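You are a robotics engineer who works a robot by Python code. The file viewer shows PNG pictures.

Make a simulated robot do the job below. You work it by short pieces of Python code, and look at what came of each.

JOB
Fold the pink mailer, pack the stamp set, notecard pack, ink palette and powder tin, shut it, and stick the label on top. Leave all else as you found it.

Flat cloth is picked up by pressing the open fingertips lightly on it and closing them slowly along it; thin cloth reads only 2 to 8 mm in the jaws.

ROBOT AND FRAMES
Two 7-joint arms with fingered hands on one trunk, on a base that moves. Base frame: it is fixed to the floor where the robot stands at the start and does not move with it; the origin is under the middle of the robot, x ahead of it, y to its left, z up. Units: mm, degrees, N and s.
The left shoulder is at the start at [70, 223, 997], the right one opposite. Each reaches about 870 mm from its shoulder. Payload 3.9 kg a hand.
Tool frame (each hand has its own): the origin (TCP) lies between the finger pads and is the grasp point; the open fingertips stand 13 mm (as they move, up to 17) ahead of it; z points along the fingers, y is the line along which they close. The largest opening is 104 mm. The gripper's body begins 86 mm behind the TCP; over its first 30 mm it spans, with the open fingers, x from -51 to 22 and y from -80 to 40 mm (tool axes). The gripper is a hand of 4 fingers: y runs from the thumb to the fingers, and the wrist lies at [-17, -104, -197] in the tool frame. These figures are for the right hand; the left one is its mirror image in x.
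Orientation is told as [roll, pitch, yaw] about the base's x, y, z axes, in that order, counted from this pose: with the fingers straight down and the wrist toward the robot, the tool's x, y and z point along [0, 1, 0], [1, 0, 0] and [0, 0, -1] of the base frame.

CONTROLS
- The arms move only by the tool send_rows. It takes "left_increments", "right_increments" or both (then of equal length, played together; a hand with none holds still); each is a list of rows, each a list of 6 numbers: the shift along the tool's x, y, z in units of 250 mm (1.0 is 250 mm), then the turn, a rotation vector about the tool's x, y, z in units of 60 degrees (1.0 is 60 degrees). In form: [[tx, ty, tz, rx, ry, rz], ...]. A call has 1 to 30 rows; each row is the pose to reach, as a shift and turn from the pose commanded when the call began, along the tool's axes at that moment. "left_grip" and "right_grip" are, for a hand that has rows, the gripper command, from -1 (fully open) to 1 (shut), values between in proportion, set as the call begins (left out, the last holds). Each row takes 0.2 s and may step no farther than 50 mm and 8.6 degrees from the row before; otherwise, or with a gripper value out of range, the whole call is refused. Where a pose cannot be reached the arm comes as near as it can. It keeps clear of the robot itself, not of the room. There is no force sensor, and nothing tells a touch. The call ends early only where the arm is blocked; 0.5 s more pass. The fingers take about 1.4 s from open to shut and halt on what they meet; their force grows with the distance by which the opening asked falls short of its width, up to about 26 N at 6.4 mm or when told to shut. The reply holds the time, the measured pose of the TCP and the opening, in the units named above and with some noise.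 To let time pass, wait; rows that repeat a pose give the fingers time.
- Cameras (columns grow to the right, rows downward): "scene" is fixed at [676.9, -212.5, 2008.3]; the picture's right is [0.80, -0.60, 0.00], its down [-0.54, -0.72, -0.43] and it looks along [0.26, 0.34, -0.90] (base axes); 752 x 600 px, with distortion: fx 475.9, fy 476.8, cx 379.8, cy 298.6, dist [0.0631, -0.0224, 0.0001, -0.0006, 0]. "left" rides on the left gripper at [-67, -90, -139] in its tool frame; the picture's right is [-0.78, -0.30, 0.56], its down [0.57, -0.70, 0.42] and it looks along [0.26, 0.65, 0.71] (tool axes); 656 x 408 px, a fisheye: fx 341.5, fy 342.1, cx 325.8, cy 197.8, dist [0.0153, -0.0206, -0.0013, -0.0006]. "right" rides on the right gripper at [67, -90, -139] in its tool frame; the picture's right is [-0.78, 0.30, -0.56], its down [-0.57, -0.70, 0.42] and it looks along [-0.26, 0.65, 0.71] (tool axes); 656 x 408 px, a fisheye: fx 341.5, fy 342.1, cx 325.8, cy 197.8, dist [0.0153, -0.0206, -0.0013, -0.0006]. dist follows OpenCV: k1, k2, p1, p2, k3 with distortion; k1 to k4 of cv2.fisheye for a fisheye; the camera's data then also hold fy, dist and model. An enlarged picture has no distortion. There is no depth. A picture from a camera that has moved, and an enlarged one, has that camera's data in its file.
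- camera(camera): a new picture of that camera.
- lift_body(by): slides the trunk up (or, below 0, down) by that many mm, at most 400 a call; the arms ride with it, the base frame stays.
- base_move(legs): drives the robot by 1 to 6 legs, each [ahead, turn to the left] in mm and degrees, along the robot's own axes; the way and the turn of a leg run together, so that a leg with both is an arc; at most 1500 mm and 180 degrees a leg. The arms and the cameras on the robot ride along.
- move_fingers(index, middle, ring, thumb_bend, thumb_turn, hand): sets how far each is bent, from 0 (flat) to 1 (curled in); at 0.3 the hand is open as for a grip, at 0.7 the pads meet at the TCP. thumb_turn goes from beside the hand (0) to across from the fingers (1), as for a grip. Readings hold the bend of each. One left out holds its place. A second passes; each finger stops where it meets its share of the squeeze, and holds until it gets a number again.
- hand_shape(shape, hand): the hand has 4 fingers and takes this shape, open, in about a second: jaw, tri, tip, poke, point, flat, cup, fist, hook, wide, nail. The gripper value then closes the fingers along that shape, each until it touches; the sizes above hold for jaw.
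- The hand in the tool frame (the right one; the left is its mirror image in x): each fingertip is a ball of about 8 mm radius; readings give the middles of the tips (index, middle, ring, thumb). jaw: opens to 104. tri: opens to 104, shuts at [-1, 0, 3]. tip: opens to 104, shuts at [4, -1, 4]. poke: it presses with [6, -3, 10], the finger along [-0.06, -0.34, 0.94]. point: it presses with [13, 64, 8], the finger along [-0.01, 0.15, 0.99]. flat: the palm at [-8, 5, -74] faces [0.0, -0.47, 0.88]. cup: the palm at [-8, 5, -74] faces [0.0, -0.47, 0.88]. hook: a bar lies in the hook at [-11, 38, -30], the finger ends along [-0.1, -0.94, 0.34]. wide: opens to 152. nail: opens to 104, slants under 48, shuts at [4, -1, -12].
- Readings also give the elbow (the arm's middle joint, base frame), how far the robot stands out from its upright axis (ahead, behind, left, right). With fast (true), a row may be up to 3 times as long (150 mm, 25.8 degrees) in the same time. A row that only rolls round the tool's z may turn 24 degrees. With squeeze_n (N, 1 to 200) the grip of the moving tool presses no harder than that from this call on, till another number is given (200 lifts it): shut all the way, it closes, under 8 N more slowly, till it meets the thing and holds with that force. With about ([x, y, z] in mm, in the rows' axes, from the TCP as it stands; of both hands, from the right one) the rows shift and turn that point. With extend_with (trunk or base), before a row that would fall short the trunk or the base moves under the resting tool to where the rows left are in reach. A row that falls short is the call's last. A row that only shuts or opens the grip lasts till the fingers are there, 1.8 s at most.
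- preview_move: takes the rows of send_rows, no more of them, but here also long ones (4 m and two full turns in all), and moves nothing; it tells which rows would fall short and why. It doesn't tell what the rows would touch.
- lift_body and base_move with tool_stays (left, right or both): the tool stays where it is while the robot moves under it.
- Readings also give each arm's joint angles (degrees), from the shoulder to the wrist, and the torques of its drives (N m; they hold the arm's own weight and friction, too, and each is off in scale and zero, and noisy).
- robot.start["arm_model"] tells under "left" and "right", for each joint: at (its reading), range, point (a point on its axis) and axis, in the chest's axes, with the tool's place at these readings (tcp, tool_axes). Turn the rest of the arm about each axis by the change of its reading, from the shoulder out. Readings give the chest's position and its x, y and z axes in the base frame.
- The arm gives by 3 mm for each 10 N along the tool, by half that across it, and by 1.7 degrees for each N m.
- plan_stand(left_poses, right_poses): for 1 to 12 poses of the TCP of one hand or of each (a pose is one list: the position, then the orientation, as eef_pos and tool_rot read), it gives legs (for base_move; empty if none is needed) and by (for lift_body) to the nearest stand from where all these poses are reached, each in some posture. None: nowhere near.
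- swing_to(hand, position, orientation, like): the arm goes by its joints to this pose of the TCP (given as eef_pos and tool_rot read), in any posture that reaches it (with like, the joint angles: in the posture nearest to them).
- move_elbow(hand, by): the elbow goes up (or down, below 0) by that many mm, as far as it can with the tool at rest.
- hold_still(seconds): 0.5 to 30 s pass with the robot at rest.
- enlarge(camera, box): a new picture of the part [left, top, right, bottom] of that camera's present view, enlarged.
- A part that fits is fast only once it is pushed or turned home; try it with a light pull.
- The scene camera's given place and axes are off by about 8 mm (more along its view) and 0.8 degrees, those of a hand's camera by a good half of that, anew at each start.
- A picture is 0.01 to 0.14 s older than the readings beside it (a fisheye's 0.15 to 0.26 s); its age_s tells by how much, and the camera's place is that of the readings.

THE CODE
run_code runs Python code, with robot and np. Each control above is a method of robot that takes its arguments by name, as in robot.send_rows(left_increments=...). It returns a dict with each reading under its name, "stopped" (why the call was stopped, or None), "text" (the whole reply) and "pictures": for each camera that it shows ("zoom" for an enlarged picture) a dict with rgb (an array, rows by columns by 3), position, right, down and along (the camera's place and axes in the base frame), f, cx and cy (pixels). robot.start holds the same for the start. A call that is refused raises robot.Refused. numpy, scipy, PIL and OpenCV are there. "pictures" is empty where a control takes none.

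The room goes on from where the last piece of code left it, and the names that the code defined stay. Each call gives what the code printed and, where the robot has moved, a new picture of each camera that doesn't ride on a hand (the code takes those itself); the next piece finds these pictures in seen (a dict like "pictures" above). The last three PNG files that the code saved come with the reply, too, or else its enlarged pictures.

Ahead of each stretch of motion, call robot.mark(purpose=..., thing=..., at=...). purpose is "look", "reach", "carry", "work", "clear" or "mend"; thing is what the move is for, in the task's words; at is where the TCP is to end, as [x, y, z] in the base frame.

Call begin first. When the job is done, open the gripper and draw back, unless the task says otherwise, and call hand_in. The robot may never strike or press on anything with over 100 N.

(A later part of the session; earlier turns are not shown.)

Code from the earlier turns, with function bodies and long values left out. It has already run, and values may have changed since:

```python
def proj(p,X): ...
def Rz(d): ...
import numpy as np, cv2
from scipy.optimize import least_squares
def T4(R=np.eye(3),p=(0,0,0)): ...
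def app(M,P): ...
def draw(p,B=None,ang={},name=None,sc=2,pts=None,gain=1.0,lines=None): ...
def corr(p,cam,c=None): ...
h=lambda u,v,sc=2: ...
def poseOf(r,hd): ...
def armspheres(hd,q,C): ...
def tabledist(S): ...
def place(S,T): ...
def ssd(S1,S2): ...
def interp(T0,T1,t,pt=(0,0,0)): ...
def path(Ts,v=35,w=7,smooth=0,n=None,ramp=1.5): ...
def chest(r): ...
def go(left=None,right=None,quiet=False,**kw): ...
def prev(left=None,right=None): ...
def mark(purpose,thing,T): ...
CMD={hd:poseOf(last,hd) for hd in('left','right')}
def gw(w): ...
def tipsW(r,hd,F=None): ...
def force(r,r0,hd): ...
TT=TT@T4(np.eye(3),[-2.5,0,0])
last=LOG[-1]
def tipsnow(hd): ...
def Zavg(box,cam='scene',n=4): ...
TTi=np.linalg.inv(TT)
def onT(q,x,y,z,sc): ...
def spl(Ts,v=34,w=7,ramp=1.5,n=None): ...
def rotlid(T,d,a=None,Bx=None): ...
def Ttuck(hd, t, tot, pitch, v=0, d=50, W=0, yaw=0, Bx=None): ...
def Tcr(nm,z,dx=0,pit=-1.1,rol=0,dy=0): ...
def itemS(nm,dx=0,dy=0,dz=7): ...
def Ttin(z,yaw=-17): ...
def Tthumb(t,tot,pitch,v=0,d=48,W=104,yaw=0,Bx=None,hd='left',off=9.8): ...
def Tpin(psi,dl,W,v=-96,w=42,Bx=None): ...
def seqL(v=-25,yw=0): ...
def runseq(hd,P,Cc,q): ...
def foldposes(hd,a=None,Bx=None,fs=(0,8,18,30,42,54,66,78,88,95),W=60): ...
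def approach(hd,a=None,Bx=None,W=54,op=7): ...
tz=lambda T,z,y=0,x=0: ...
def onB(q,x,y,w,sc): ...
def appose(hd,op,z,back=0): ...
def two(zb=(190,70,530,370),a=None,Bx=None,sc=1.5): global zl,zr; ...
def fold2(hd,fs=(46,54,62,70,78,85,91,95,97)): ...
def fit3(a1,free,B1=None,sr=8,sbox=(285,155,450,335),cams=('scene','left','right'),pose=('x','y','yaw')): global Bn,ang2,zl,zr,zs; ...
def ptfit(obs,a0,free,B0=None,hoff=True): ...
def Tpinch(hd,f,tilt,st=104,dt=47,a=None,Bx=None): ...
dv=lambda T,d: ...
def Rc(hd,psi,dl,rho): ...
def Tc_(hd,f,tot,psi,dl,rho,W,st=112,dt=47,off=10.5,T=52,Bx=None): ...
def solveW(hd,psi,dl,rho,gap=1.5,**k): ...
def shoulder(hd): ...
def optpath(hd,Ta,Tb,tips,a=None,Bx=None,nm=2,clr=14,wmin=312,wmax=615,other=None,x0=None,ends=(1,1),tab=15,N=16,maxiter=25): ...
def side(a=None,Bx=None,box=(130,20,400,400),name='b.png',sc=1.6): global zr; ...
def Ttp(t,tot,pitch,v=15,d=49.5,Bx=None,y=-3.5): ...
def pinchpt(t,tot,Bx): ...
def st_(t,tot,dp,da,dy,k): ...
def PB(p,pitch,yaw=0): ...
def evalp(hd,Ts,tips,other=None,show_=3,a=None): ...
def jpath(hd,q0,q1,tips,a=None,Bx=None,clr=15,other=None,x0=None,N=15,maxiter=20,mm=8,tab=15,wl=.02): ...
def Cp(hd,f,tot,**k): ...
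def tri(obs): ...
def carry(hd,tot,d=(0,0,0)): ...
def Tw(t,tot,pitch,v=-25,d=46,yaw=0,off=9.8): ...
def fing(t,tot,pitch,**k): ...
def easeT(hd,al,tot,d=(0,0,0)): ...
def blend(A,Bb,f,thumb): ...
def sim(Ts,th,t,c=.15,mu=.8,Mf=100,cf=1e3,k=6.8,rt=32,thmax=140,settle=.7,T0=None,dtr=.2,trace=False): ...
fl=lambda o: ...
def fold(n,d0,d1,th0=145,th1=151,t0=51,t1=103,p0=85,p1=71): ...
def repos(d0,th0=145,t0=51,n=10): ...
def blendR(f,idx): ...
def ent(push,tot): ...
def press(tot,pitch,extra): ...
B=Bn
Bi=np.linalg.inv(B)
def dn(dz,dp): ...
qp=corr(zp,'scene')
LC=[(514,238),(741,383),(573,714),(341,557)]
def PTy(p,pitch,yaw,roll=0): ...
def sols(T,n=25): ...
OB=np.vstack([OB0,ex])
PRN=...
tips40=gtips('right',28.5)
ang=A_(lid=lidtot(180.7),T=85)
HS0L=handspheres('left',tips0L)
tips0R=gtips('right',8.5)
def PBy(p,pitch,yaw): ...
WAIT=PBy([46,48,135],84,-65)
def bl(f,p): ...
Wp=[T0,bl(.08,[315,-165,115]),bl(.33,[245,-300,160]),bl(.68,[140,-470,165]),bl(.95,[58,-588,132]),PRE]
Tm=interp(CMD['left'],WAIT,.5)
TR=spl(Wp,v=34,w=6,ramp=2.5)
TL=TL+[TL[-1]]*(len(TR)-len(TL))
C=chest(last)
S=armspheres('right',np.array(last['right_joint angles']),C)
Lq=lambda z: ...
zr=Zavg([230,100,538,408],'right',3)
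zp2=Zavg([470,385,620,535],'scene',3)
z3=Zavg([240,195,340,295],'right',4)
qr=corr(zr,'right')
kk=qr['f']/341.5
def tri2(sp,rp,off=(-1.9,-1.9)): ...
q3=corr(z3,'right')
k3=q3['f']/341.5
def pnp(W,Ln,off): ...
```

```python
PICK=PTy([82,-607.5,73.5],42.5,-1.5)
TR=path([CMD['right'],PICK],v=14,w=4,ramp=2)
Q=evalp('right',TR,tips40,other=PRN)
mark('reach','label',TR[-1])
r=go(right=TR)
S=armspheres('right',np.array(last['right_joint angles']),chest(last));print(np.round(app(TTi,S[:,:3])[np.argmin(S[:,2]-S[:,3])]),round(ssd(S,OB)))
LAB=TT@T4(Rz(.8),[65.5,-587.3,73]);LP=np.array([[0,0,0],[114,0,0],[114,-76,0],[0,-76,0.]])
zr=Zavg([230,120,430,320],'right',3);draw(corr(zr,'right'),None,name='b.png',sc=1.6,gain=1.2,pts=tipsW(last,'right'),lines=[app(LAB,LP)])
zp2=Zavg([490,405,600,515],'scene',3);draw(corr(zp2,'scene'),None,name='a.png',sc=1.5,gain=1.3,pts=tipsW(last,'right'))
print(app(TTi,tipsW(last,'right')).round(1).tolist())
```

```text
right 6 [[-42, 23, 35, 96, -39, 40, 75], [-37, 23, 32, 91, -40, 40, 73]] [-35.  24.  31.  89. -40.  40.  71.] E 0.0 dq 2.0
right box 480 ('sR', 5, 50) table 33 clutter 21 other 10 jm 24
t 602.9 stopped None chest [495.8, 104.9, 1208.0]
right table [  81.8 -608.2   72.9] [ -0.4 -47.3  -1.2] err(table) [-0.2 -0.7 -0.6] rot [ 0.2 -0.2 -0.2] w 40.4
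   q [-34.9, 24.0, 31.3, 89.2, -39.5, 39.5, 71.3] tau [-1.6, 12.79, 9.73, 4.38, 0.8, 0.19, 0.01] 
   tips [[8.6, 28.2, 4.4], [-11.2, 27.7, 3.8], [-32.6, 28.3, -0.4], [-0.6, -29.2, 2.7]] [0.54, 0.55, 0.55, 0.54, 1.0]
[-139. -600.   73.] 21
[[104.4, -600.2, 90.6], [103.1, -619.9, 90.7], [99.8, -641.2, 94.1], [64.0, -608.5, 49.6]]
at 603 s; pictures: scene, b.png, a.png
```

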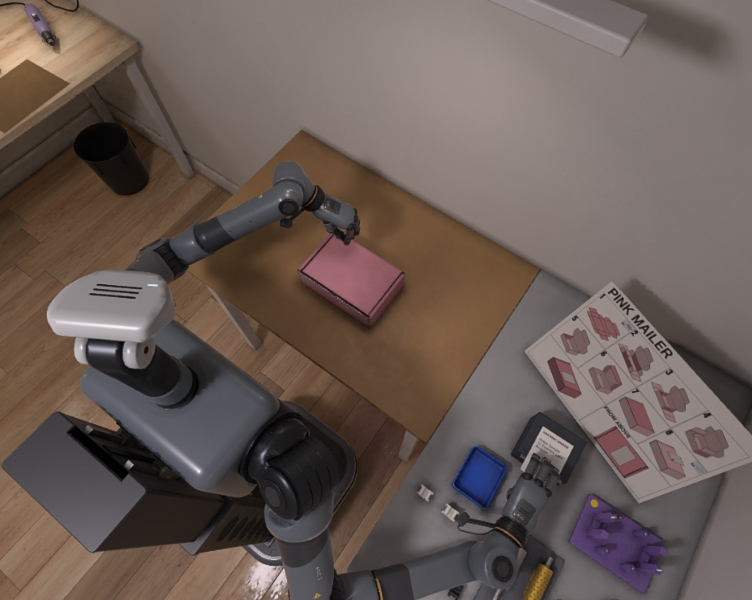

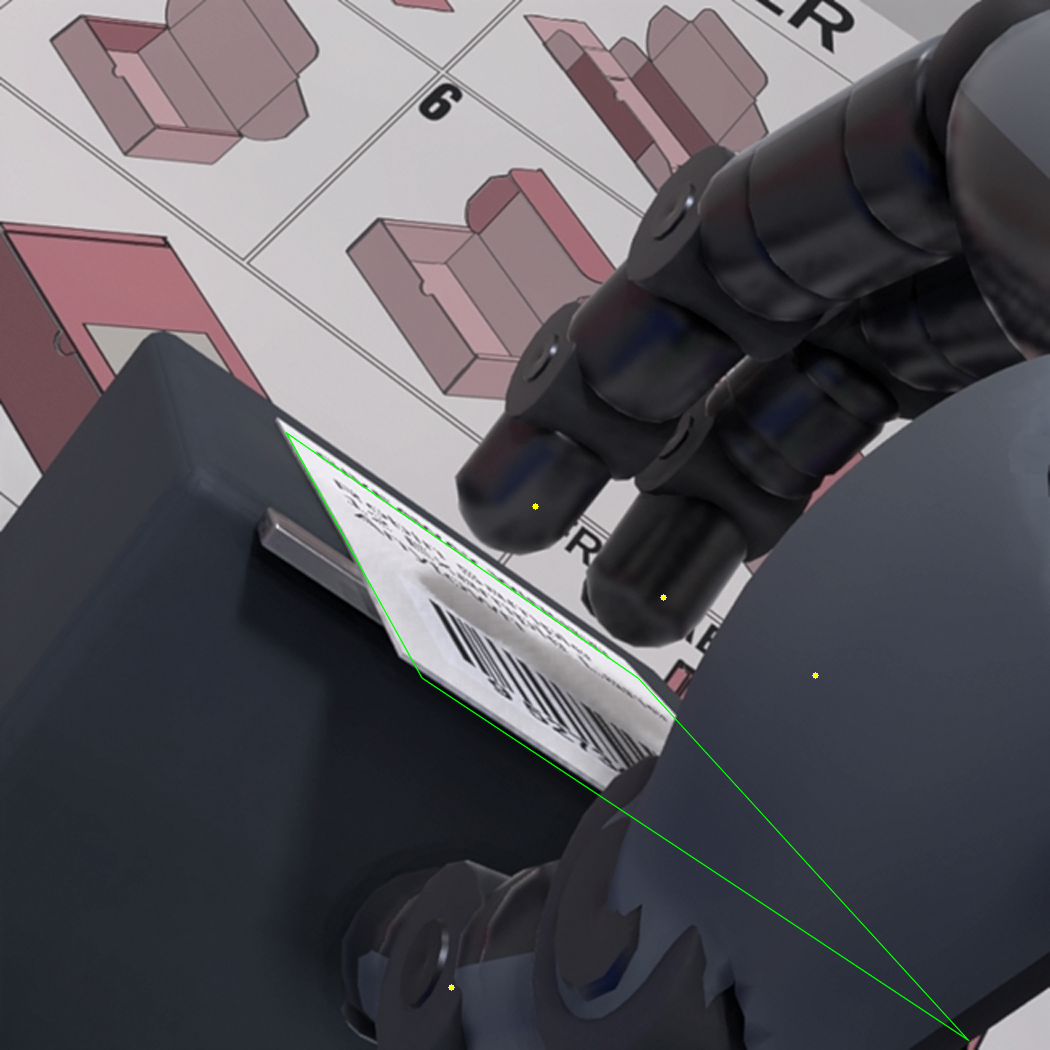

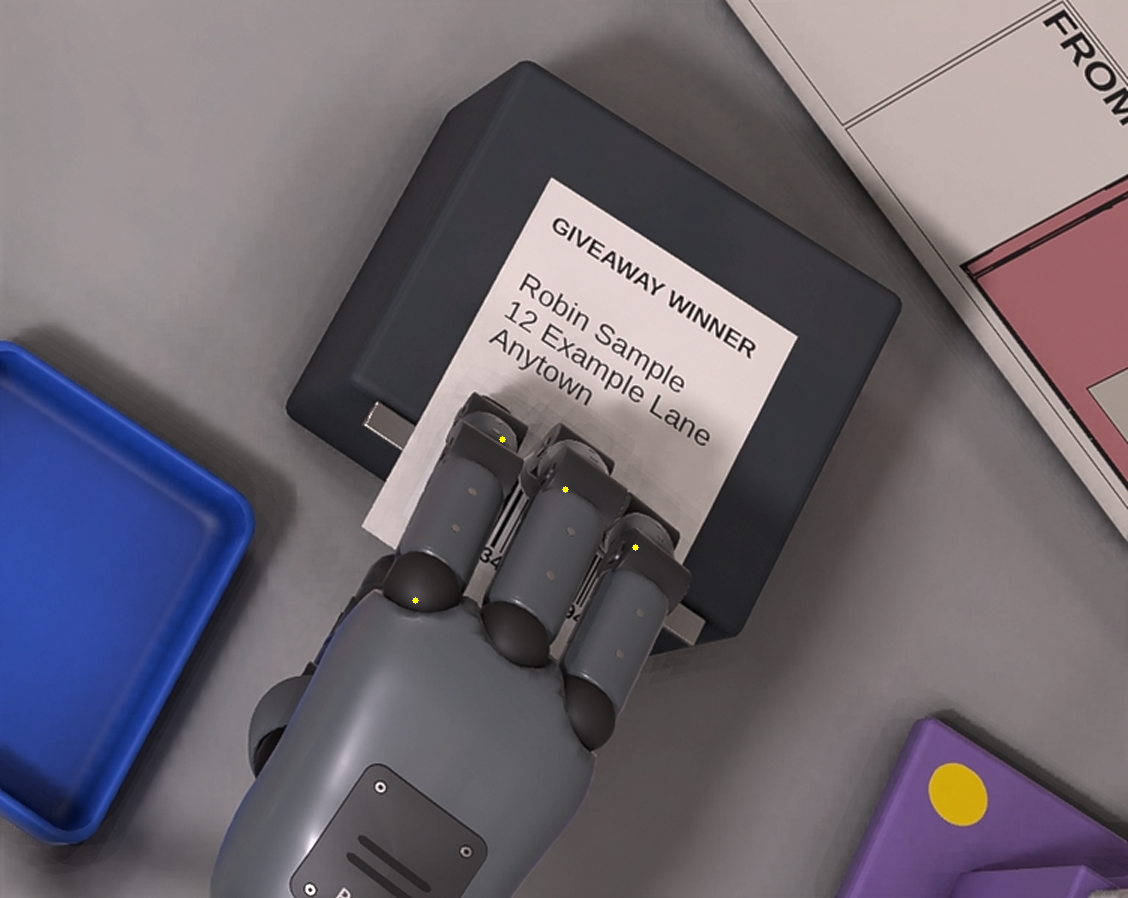

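```python
mark('reach','label',CMD['right'])
r=go(right=[CMD['right']],right_grip=1,squeeze_n=7.5)
zr=Zavg([230,120,430,320],'right',3);draw(corr(zr,'right'),None,name='b.png',sc=1.6,gain=1.2,pts=tipsW(last,'right'),lines=[app(LAB,LP)])
zp2=Zavg([490,405,600,515],'scene',3);draw(corr(zp2,'scene'),None,name='a.png',sc=1.5,gain=1.3,pts=tipsW(last,'right'))
print(app(TTi,tipsW(last,'right')).round(1).tolist())
```

```text
t 605.0 stopped None chest [495.2, 104.4, 1207.8]
right table [  80.8 -609.    75.3] [ -0.6 -47.4  -1.1] err(table) [-1.2 -1.5  1.8] rot [ 0.1 -0.3 -0.2] w 10.3
   q [-35.0, 24.0, 31.4, 89.4, -39.4, 39.6, 71.2] tau [-1.26, 11.47, 7.67, 4.47, 0.41, 0.09, 0.01] 
   tips [[8.0, 13.5, 3.3], [-11.7, 16.6, 3.2], [-29.8, 10.7, 0.2], [0.4, -10.1, 2.0]] [0.66, 0.64, 0.68, 0.68, 1.0]
[[92.5, -601.2, 82.9], [94.0, -621.0, 85.4], [87.3, -638.9, 83.3], [75.4, -608.5, 66.5]]
at 605 s; pictures: scene, b.png, a.png
```

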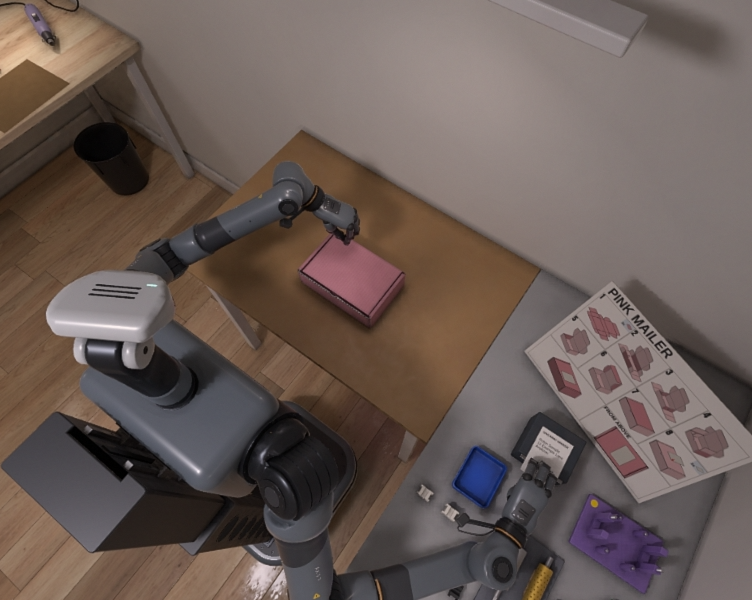

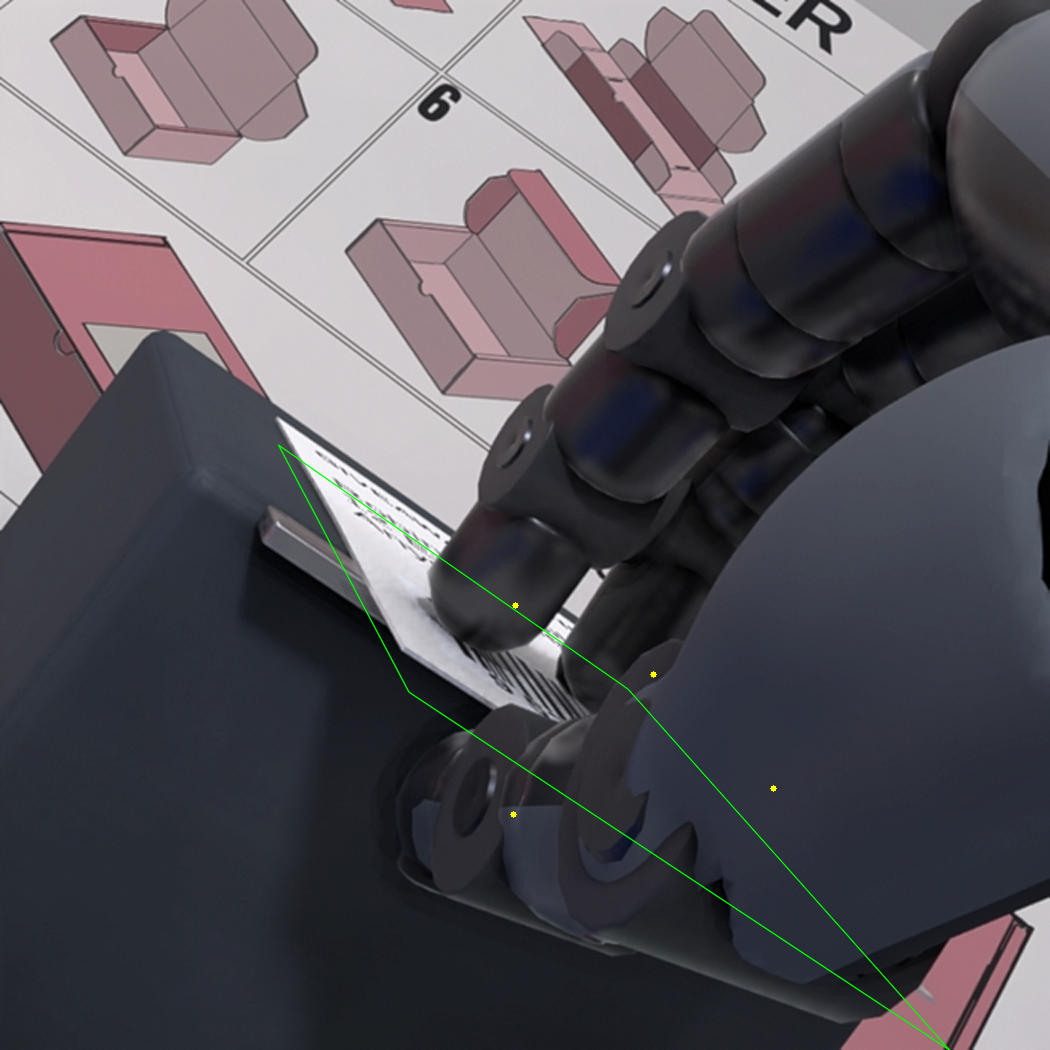

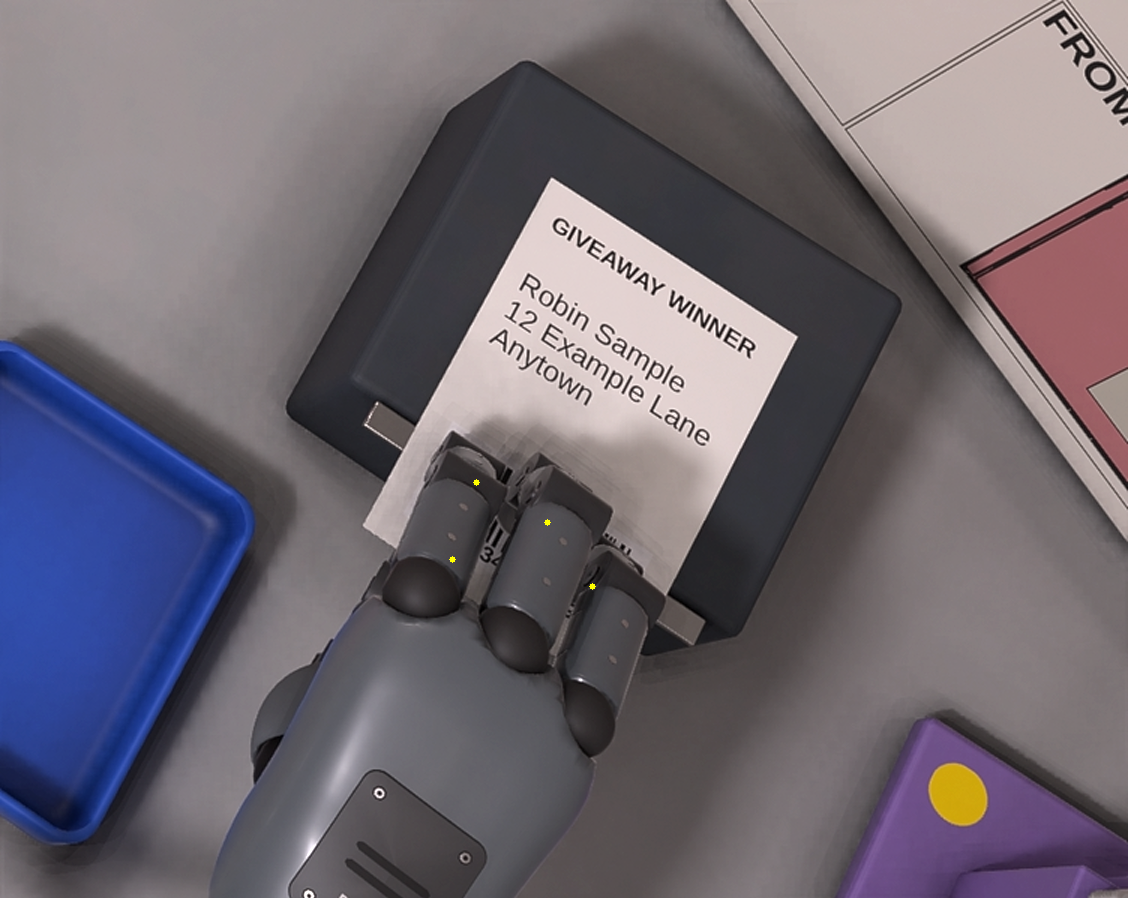

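```python
def lift(hh,p):
    return PTy([82+97*(1-np.sqrt(1-min(hh/97,.55)**2)),-607.5,73.5+hh],p,-1.5)
TR=[lift(3,42.5),lift(9,42),lift(18,41),lift(29,39.5),lift(40,38.5),lift(46,38)]
r1=dict(last)
mark('carry','label',TR[-1])
r=go(right=TR)
print(force(last,r1,'right').round(1))
zr=Zavg([220,110,440,330],'right',3);draw(corr(zr,'right'),None,name='b.png',sc=1.6,gain=1.2,pts=tipsW(last,'right'))
zp2=Zavg([490,405,600,515],'scene',3);draw(corr(zp2,'scene'),None,name='a.png',sc=1.5,gain=1.3)
print(app(TTi,tipsW(last,'right')).round(1).tolist())
```

```text
t 606.7 stopped None chest [495.4, 105.0, 1209.2]
right table [  93.3 -607.8  118.2] [  0.  -52.   -1.4] err(table) [-0.3 -0.3 -1.3] rot [-0.  0. -0.] w 6.1
   q [-34.8, 24.1, 33.3, 93.4, -37.6, 38.8, 72.8] tau [-0.47, 11.45, 9.08, 4.65, 0.61, 0.21, -0.08] 
   tips [[8.2, 10.1, 3.2], [-10.5, 12.7, 3.9], [-29.4, 10.6, -0.4], [0.3, -5.0, 0.6]] [0.7, 0.66, 0.68, 0.73, 1.0]
[ 2.   0.4 -2. ]
[[102.3, -599.8, 124.2], [104.0, -618.6, 125.8], [98.8, -637.3, 126.8], [90.7, -607.4, 113.9]]
at 607 s; pictures: scene, b.png, a.png
```

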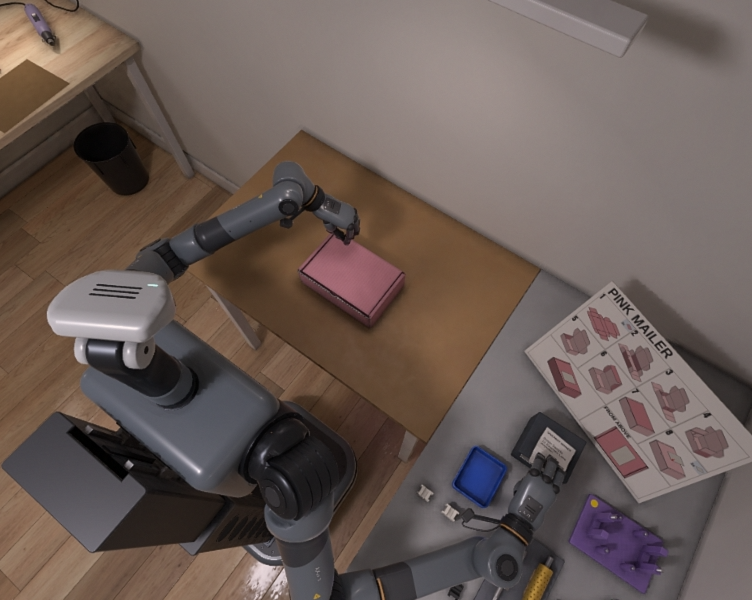

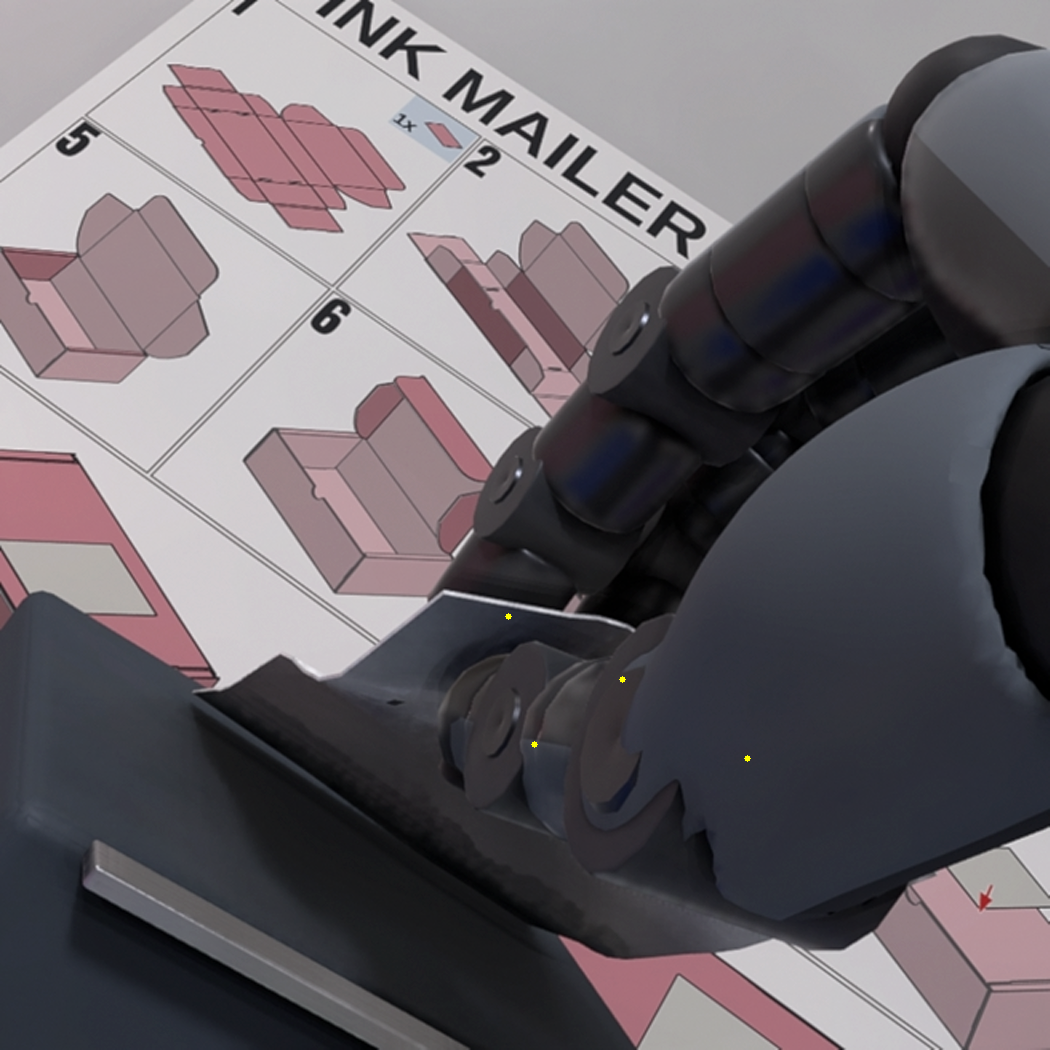

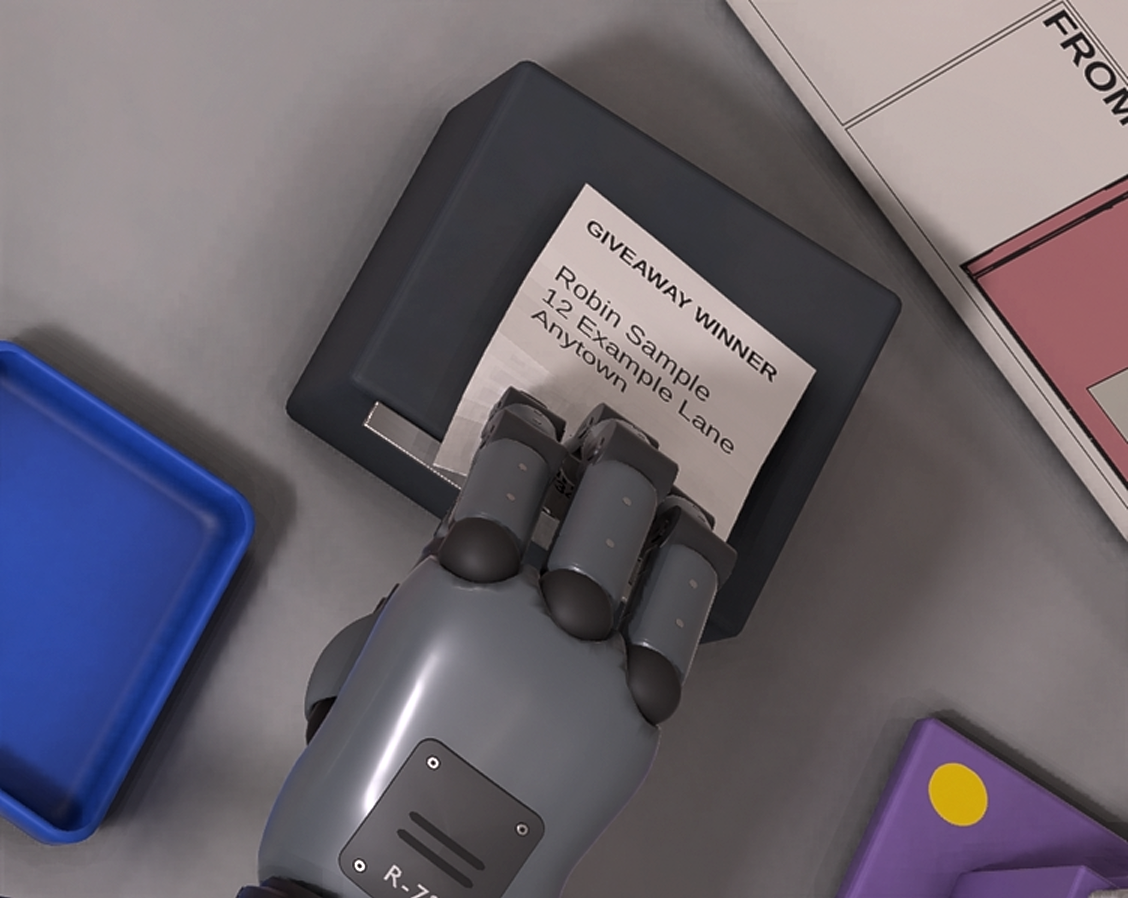

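```python
def triX(o):
    def res(X):
        out=[]
        for p,c,sc,uv in o:
            q=corr(p,c);k=q['f']/341.5;d={'right':(-1.9,-1.9),'left':(1.3,-3.),'scene':(0,0)}[c]
            out+=list((proj(q,X)[0]+np.array(d)*k-np.array(h(*uv,sc)))*np.linalg.norm(X-q['position'])/q['f'])
        return np.array(out)
    s=least_squares(res,poseOf(last,'right')[:3,3]+[30,0,0]);return s.x,s.fun.round(1)
for nm,sp,rp in [('far left',(586,184),(195,692)),('near left',(436,465),(444,593)),('far right',(816,371),(605,955))]:
    X,e=triX([(zp2,'scene',1.5,sp),(zr,'right',1.6,rp)]);print(nm,app(TTi,X).round(1),e,'tool',app(np.linalg.inv(poseOf(last,'right')),X).round(1))
z3=Zavg([250,200,400,330],'right',4);draw(corr(z3,'right'),None,name='b.png',sc=1.7,gain=2.2)
z4=Zavg([520,420,585,485],'scene',4);draw(corr(z4,'scene'),None,name='a.png',sc=1.4,gain=1.3)
```

```text
far left [ 181.6 -590.8   79. ] [ 1.7  1.6 -2.3 -1.4] tool [19.2 23.2 93.3]
near left [  79.4 -583.9  123. ] [ 0.4  0.5 -0.7 -0.4] tool [ 23.5  -5.1 -14.4]
far right [ 168.7 -669.3   80.7] [ 4.1  8.8 -9.3 -6.1] tool [-59.6  17.8  83.7]
at 607 s; pictures: b.png, a.png
```

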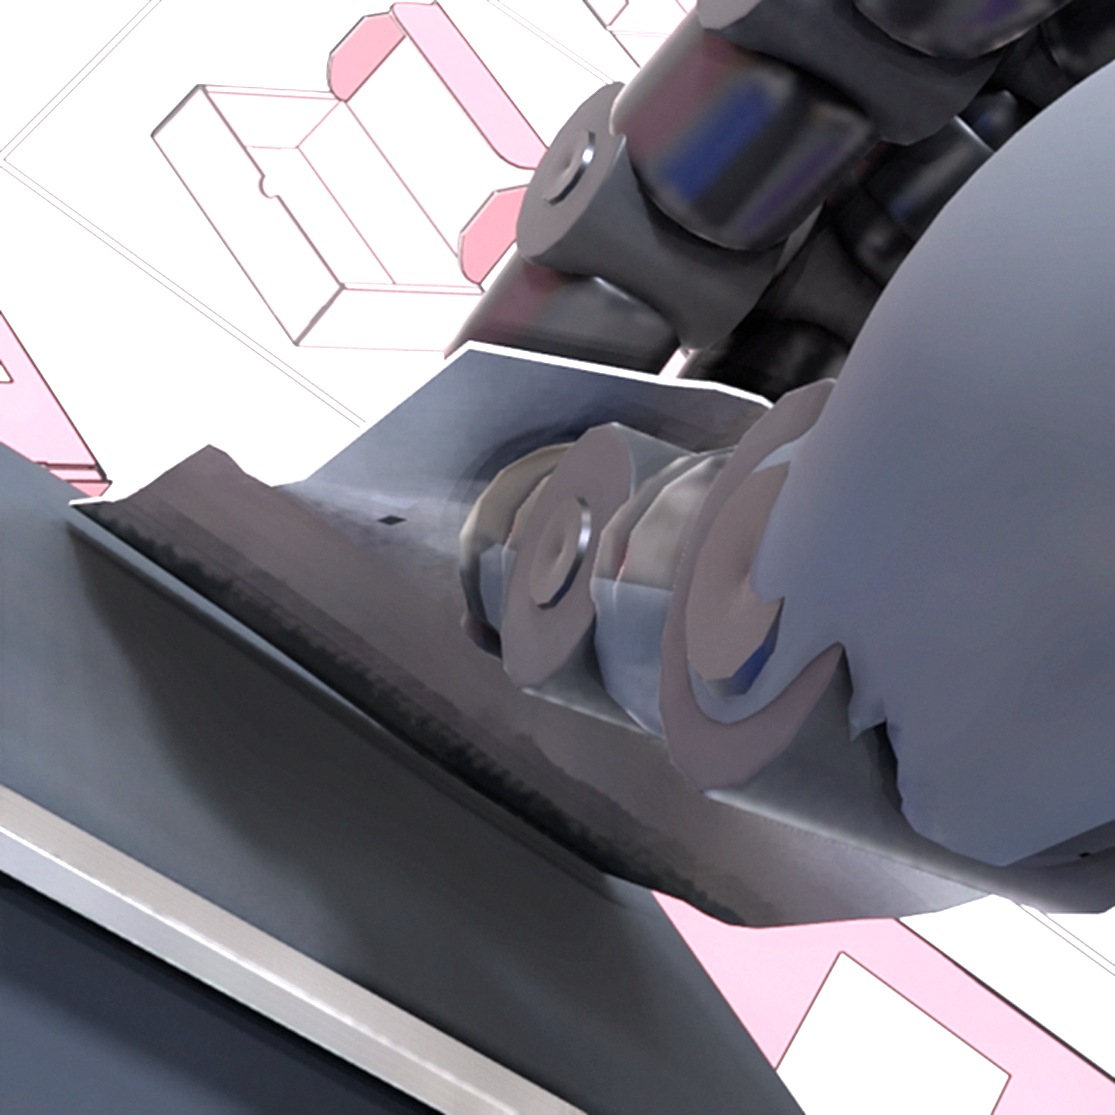

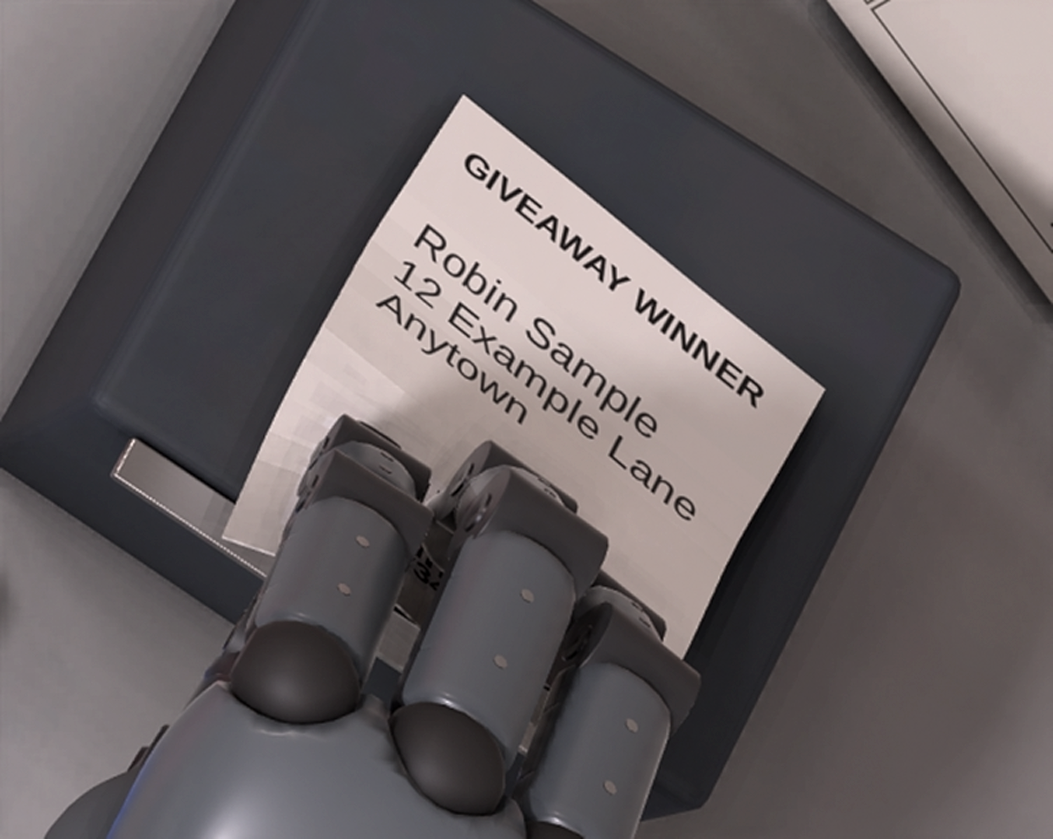

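```python
C=chest(last)
HOV=PBy([-43,-6,143],39,3)
def W_(p,pitch,yaw): return PTy(p,pitch,yaw)
Wp=[CMD['right'],W_([105,-590,143],38,-2),W_([165,-480,158],39,-5),W_([222,-310,158],41,-5),W_([220,-135,155],41,0),HOV]
TR=spl(Wp,v=32,w=5,ramp=3)
LOW=PBy([-38,-6,94],39,3)
Q=evalp('right',TR+[interp(HOV,LOW,.5),LOW],tips0R,other=place(HS0L,CMD['left']),show_=2)
print([round(ssd(armspheres('right',q,C),OB)) for q in Q],[round(tabledist(armspheres('right',q,C)).min()) for q in Q])
print(round(ssd(armspheres('right',Q[-1],C),armspheres('left',np.array(last['left_joint angles']),C))))
prev(right=TR+[interp(HOV,LOW,.5),LOW])
```

```text
right 26 [[-35, 24, 33, 94, -38, 38, 73], [-37, 24, 31, 102, -41, 31, 77], [-37, 22, 24, 111, -46, 19, 80], [-36, 22, 16, 117, -52, 8, 82], [-34, 26, 6, 120, -55, -4, 84], [-29, 31, -5, 123, -56, -17, 83], [-25, 29, -16, 125, -59, -27, 79], [-21, 25, -25, 124, -63, -32, 76], [-18, 21, -33, 122, -67, -36, 74], [-14, 15, -40, 118, -72, -39, 73], [-12, 9, -47, 112, -80, -43, 76], [-10, 5, -51, 107, -85, -45, 79], [-9, 6, -51, 102, -88, -45, 85]] [ -8.   8. -51.  98. -90. -46.  91.] E 0.0 dq 7.0
right box 7 ('lid', 25, 3) table 40 clutter 42 other 66 jm 19
[42, 55, 62, 56, 57, 66, 65, 69, 77, 89, 98, 111, 121, 132, 139, 148, 153, 160, 165, 171, 175, 179, 182, 183, 175, 167] [66, 78, 88, 94, 98, 101, 102, 104, 105, 108, 109, 109, 110, 110, 103, 99, 96, 96, 100, 102, 98, 94, 91, 91, 65, 40]
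210
every row is in reach
at 607 s; pictures: scene
```

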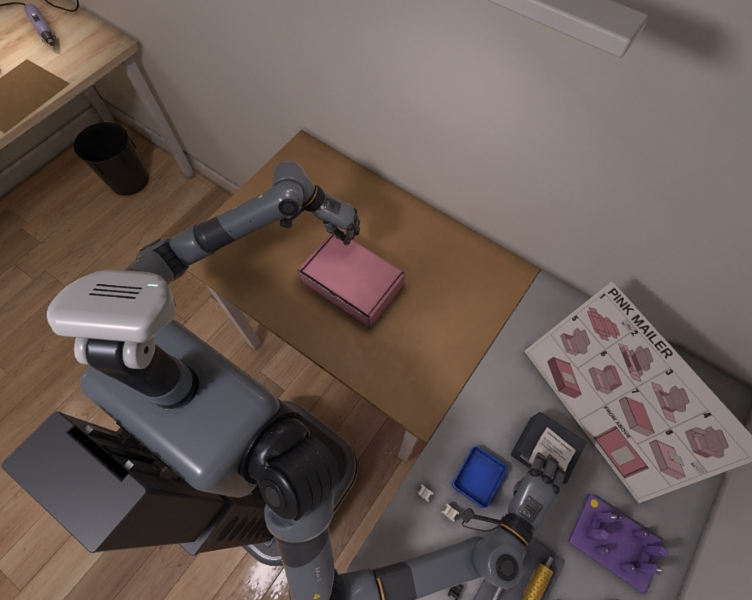

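```python
HOV=PBy([-42,-6,166],39,3)
Wp=[CMD['right'],W_([105,-590,146],38,-2),W_([168,-480,166],39,-5),W_([226,-310,172],41,-5),W_([224,-135,173],41,0),HOV]
TR=spl(Wp,v=32,w=5,ramp=3)
Q=evalp('right',TR,tips0R,other=place(HS0L,CMD['left']),show_=4)
mark('carry','label',TR[-1])
r=go(right=TR)
zr=Zavg([200,120,460,380],'right',3);draw(corr(zr,'right'),None,name='b.png',sc=1.6,gain=1.4)
zl=Zavg([256,108,556,408],'left',3);draw(corr(zl,'left'),B,ang,name='c.png',sc=1.6,gain=1.3)
zs=Zavg([290,215,420,335],'scene',3);draw(corr(zs,'scene'),B,ang,name='a.png',sc=1.5,gain=1.3)
```

```text
right 25 [[-35, 24, 33, 94, -38, 38, 73], [-37, 23, 25, 111, -46, 20, 80], [-35, 29, 8, 121, -54, -4, 86], [-24, 36, -14, 126, -54, -29, 82], [-15, 28, -33, 126, -60, -41, 74], [-7, 16, -47, 117, -70, -48, 72], [-4, 8, -54, 109, -78, -52, 75]] [ -4.   8. -54. 109. -78. -52.  75.] E 0.0 dq 7.0
right box 79 ('lid', 24, 3) table 66 clutter 41 other 63 jm 17
t 612.2 stopped None chest [495.8, 106.0, 1205.8]
right table [199.4  15.6 168.2] [ -0.2 -51.    3.5] err(table) [ 0.9 -1.   0.5] rot [-0.  -0.2 -0. ] w 2.2
   q [2.3, 12.9, -58.3, 110.2, -72.7, -58.9, 76.8] tau [7.13, -4.53, 2.69, 6.27, -0.88, 0.18, -0.01] 
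   tips [[6.9, 7.8, 2.5], [-11.0, 10.3, 2.9], [-29.9, 7.2, -0.4], [-0.1, -2.9, 1.5]] [0.7, 0.69, 0.71, 0.71, 1.0]
at 612 s; pictures: scene, b.png, c.png, a.png
```

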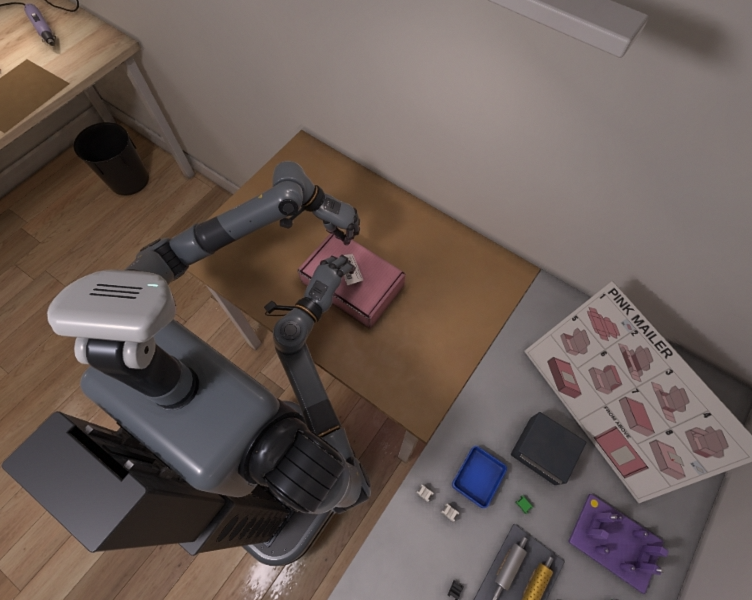

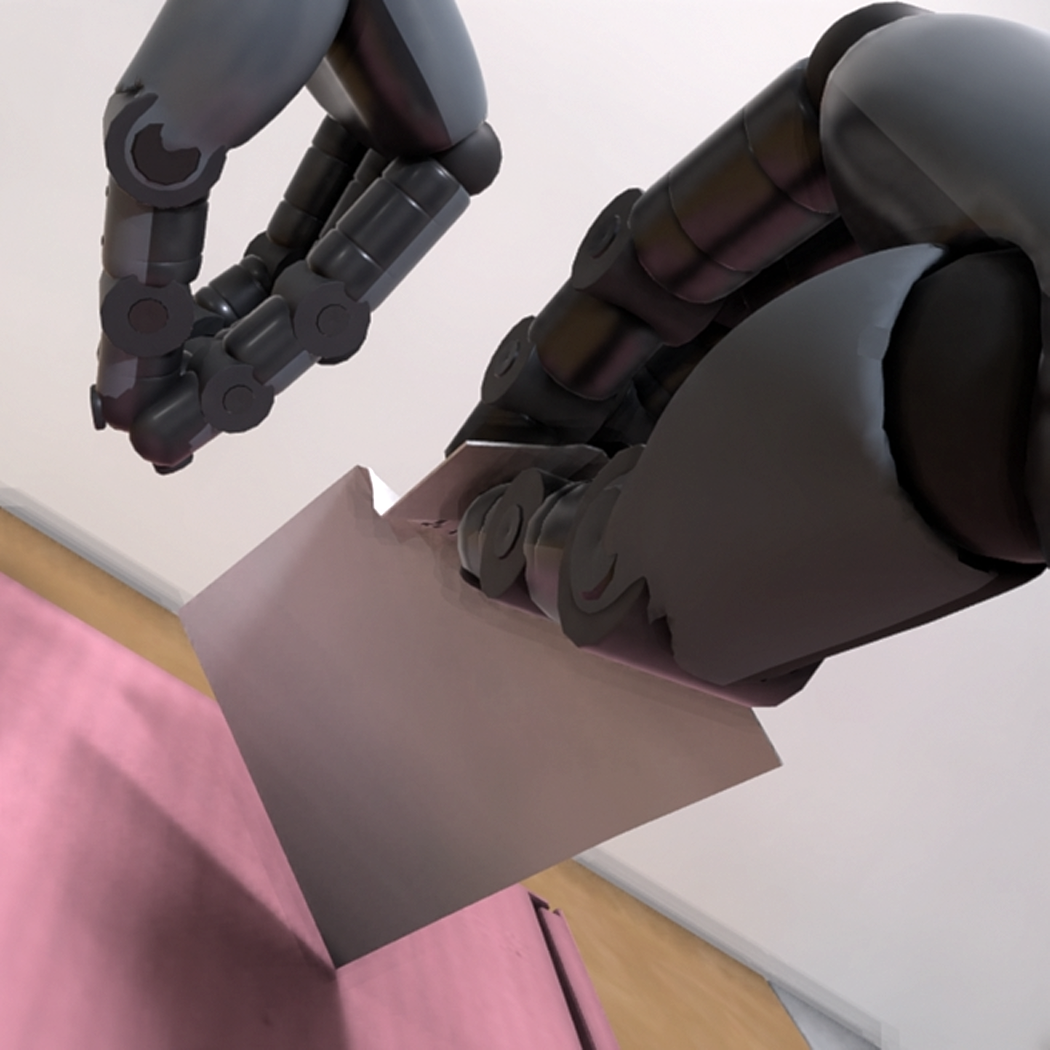

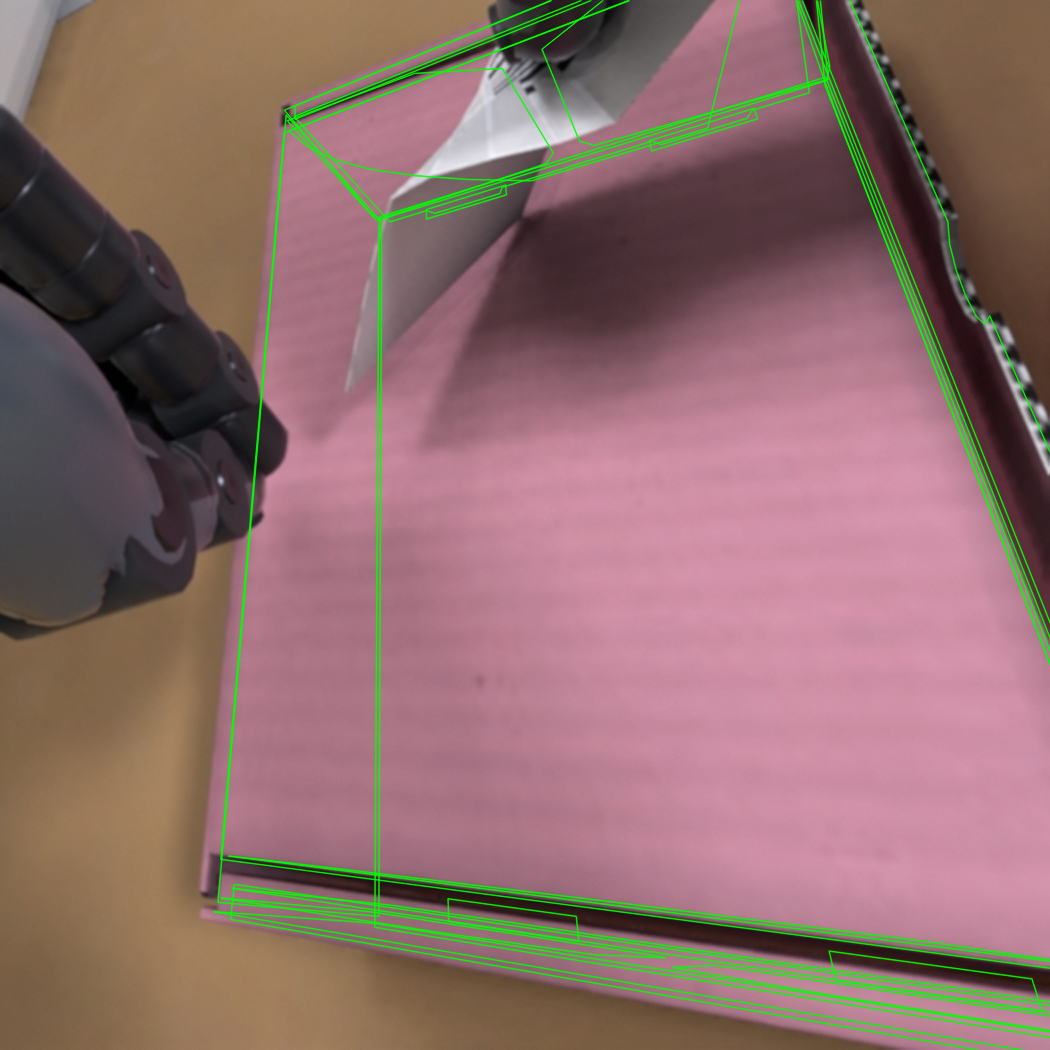

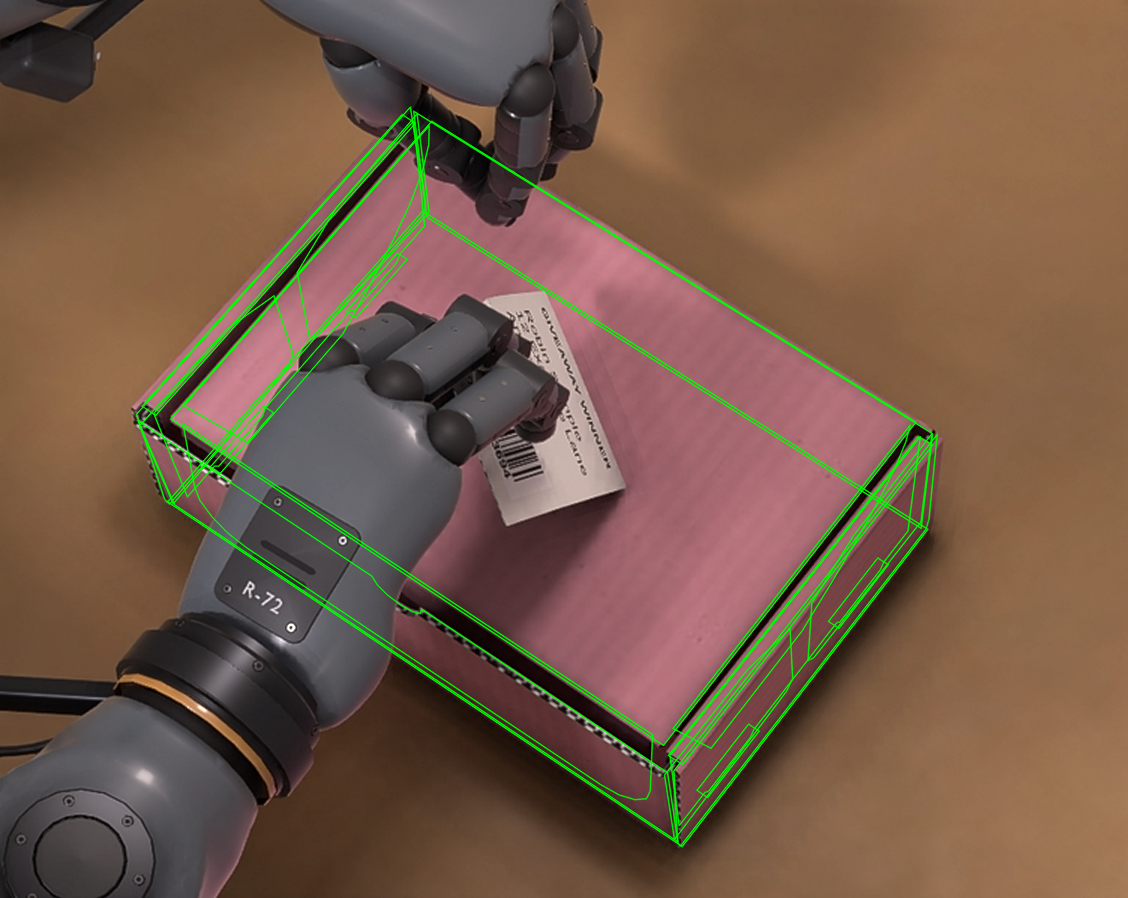

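```python
cs={'far left':[(zs,'scene',1.5,(545,292)),(zr,'right',1.6,(180,612)),(zl,'left',1.6,(347,393))],
'far right':[(zs,'scene',1.5,(625,488)),(zr,'right',1.6,(336,968)),(zl,'left',1.6,(525,217))],
'near right':[(zs,'scene',1.5,(506,526)),(zr,'right',1.6,(782,765))],
'kink':[(zr,'right',1.6,(360,466)),(zl,'left',1.6,(392,197))]}
XC={}
for k,o in cs.items():
    X,e=triX(o);XC[k]=app(Bi,X);print(k,XC[k].round(1),e)
print(np.linalg.norm(XC['far left']-XC['far right']),np.linalg.norm(XC['near right']-XC['far right']))
print(app(Bi,tipsW(last,'right')).round(1).tolist())
z5=Zavg([340,0,560,220],'left',3);draw(corr(z5,'left'),None,name='c.png',sc=1.6,gain=1.3)
z4=Zavg([335,240,385,295],'scene',4);draw(corr(z4,'scene'),None,name='a.png',sc=1.4,gain=1.3)
z3=Zavg([230,200,400,370],'right',4);draw(corr(z3,'right'),None,name='b.png',sc=1.6,gain=1.6)
```

```text
far left [ 34.4  18.8 101.6] [ 0.8 -1.2 -1.  -0.3  1.3 -1.1]
far right [ -0.  -40.5  71. ] [ 0.7 -1.2 -0.9  0.2  0.8 -1. ]
near right [-69.9 -46.5 160.4] [-0.2 -0.6  0.2  0.5]
kink [ -0.2  12.2 152.6] [-0.1  0.  -0.  -0.1]
75.18378664002499 113.62930038583818
[[-34.6, 0.3, 171.0], [-31.8, -17.5, 172.7], [-35.4, -36.6, 172.4], [-41.8, -7.1, 163.3]]
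at 612 s; pictures: c.png, a.png, b.png
```

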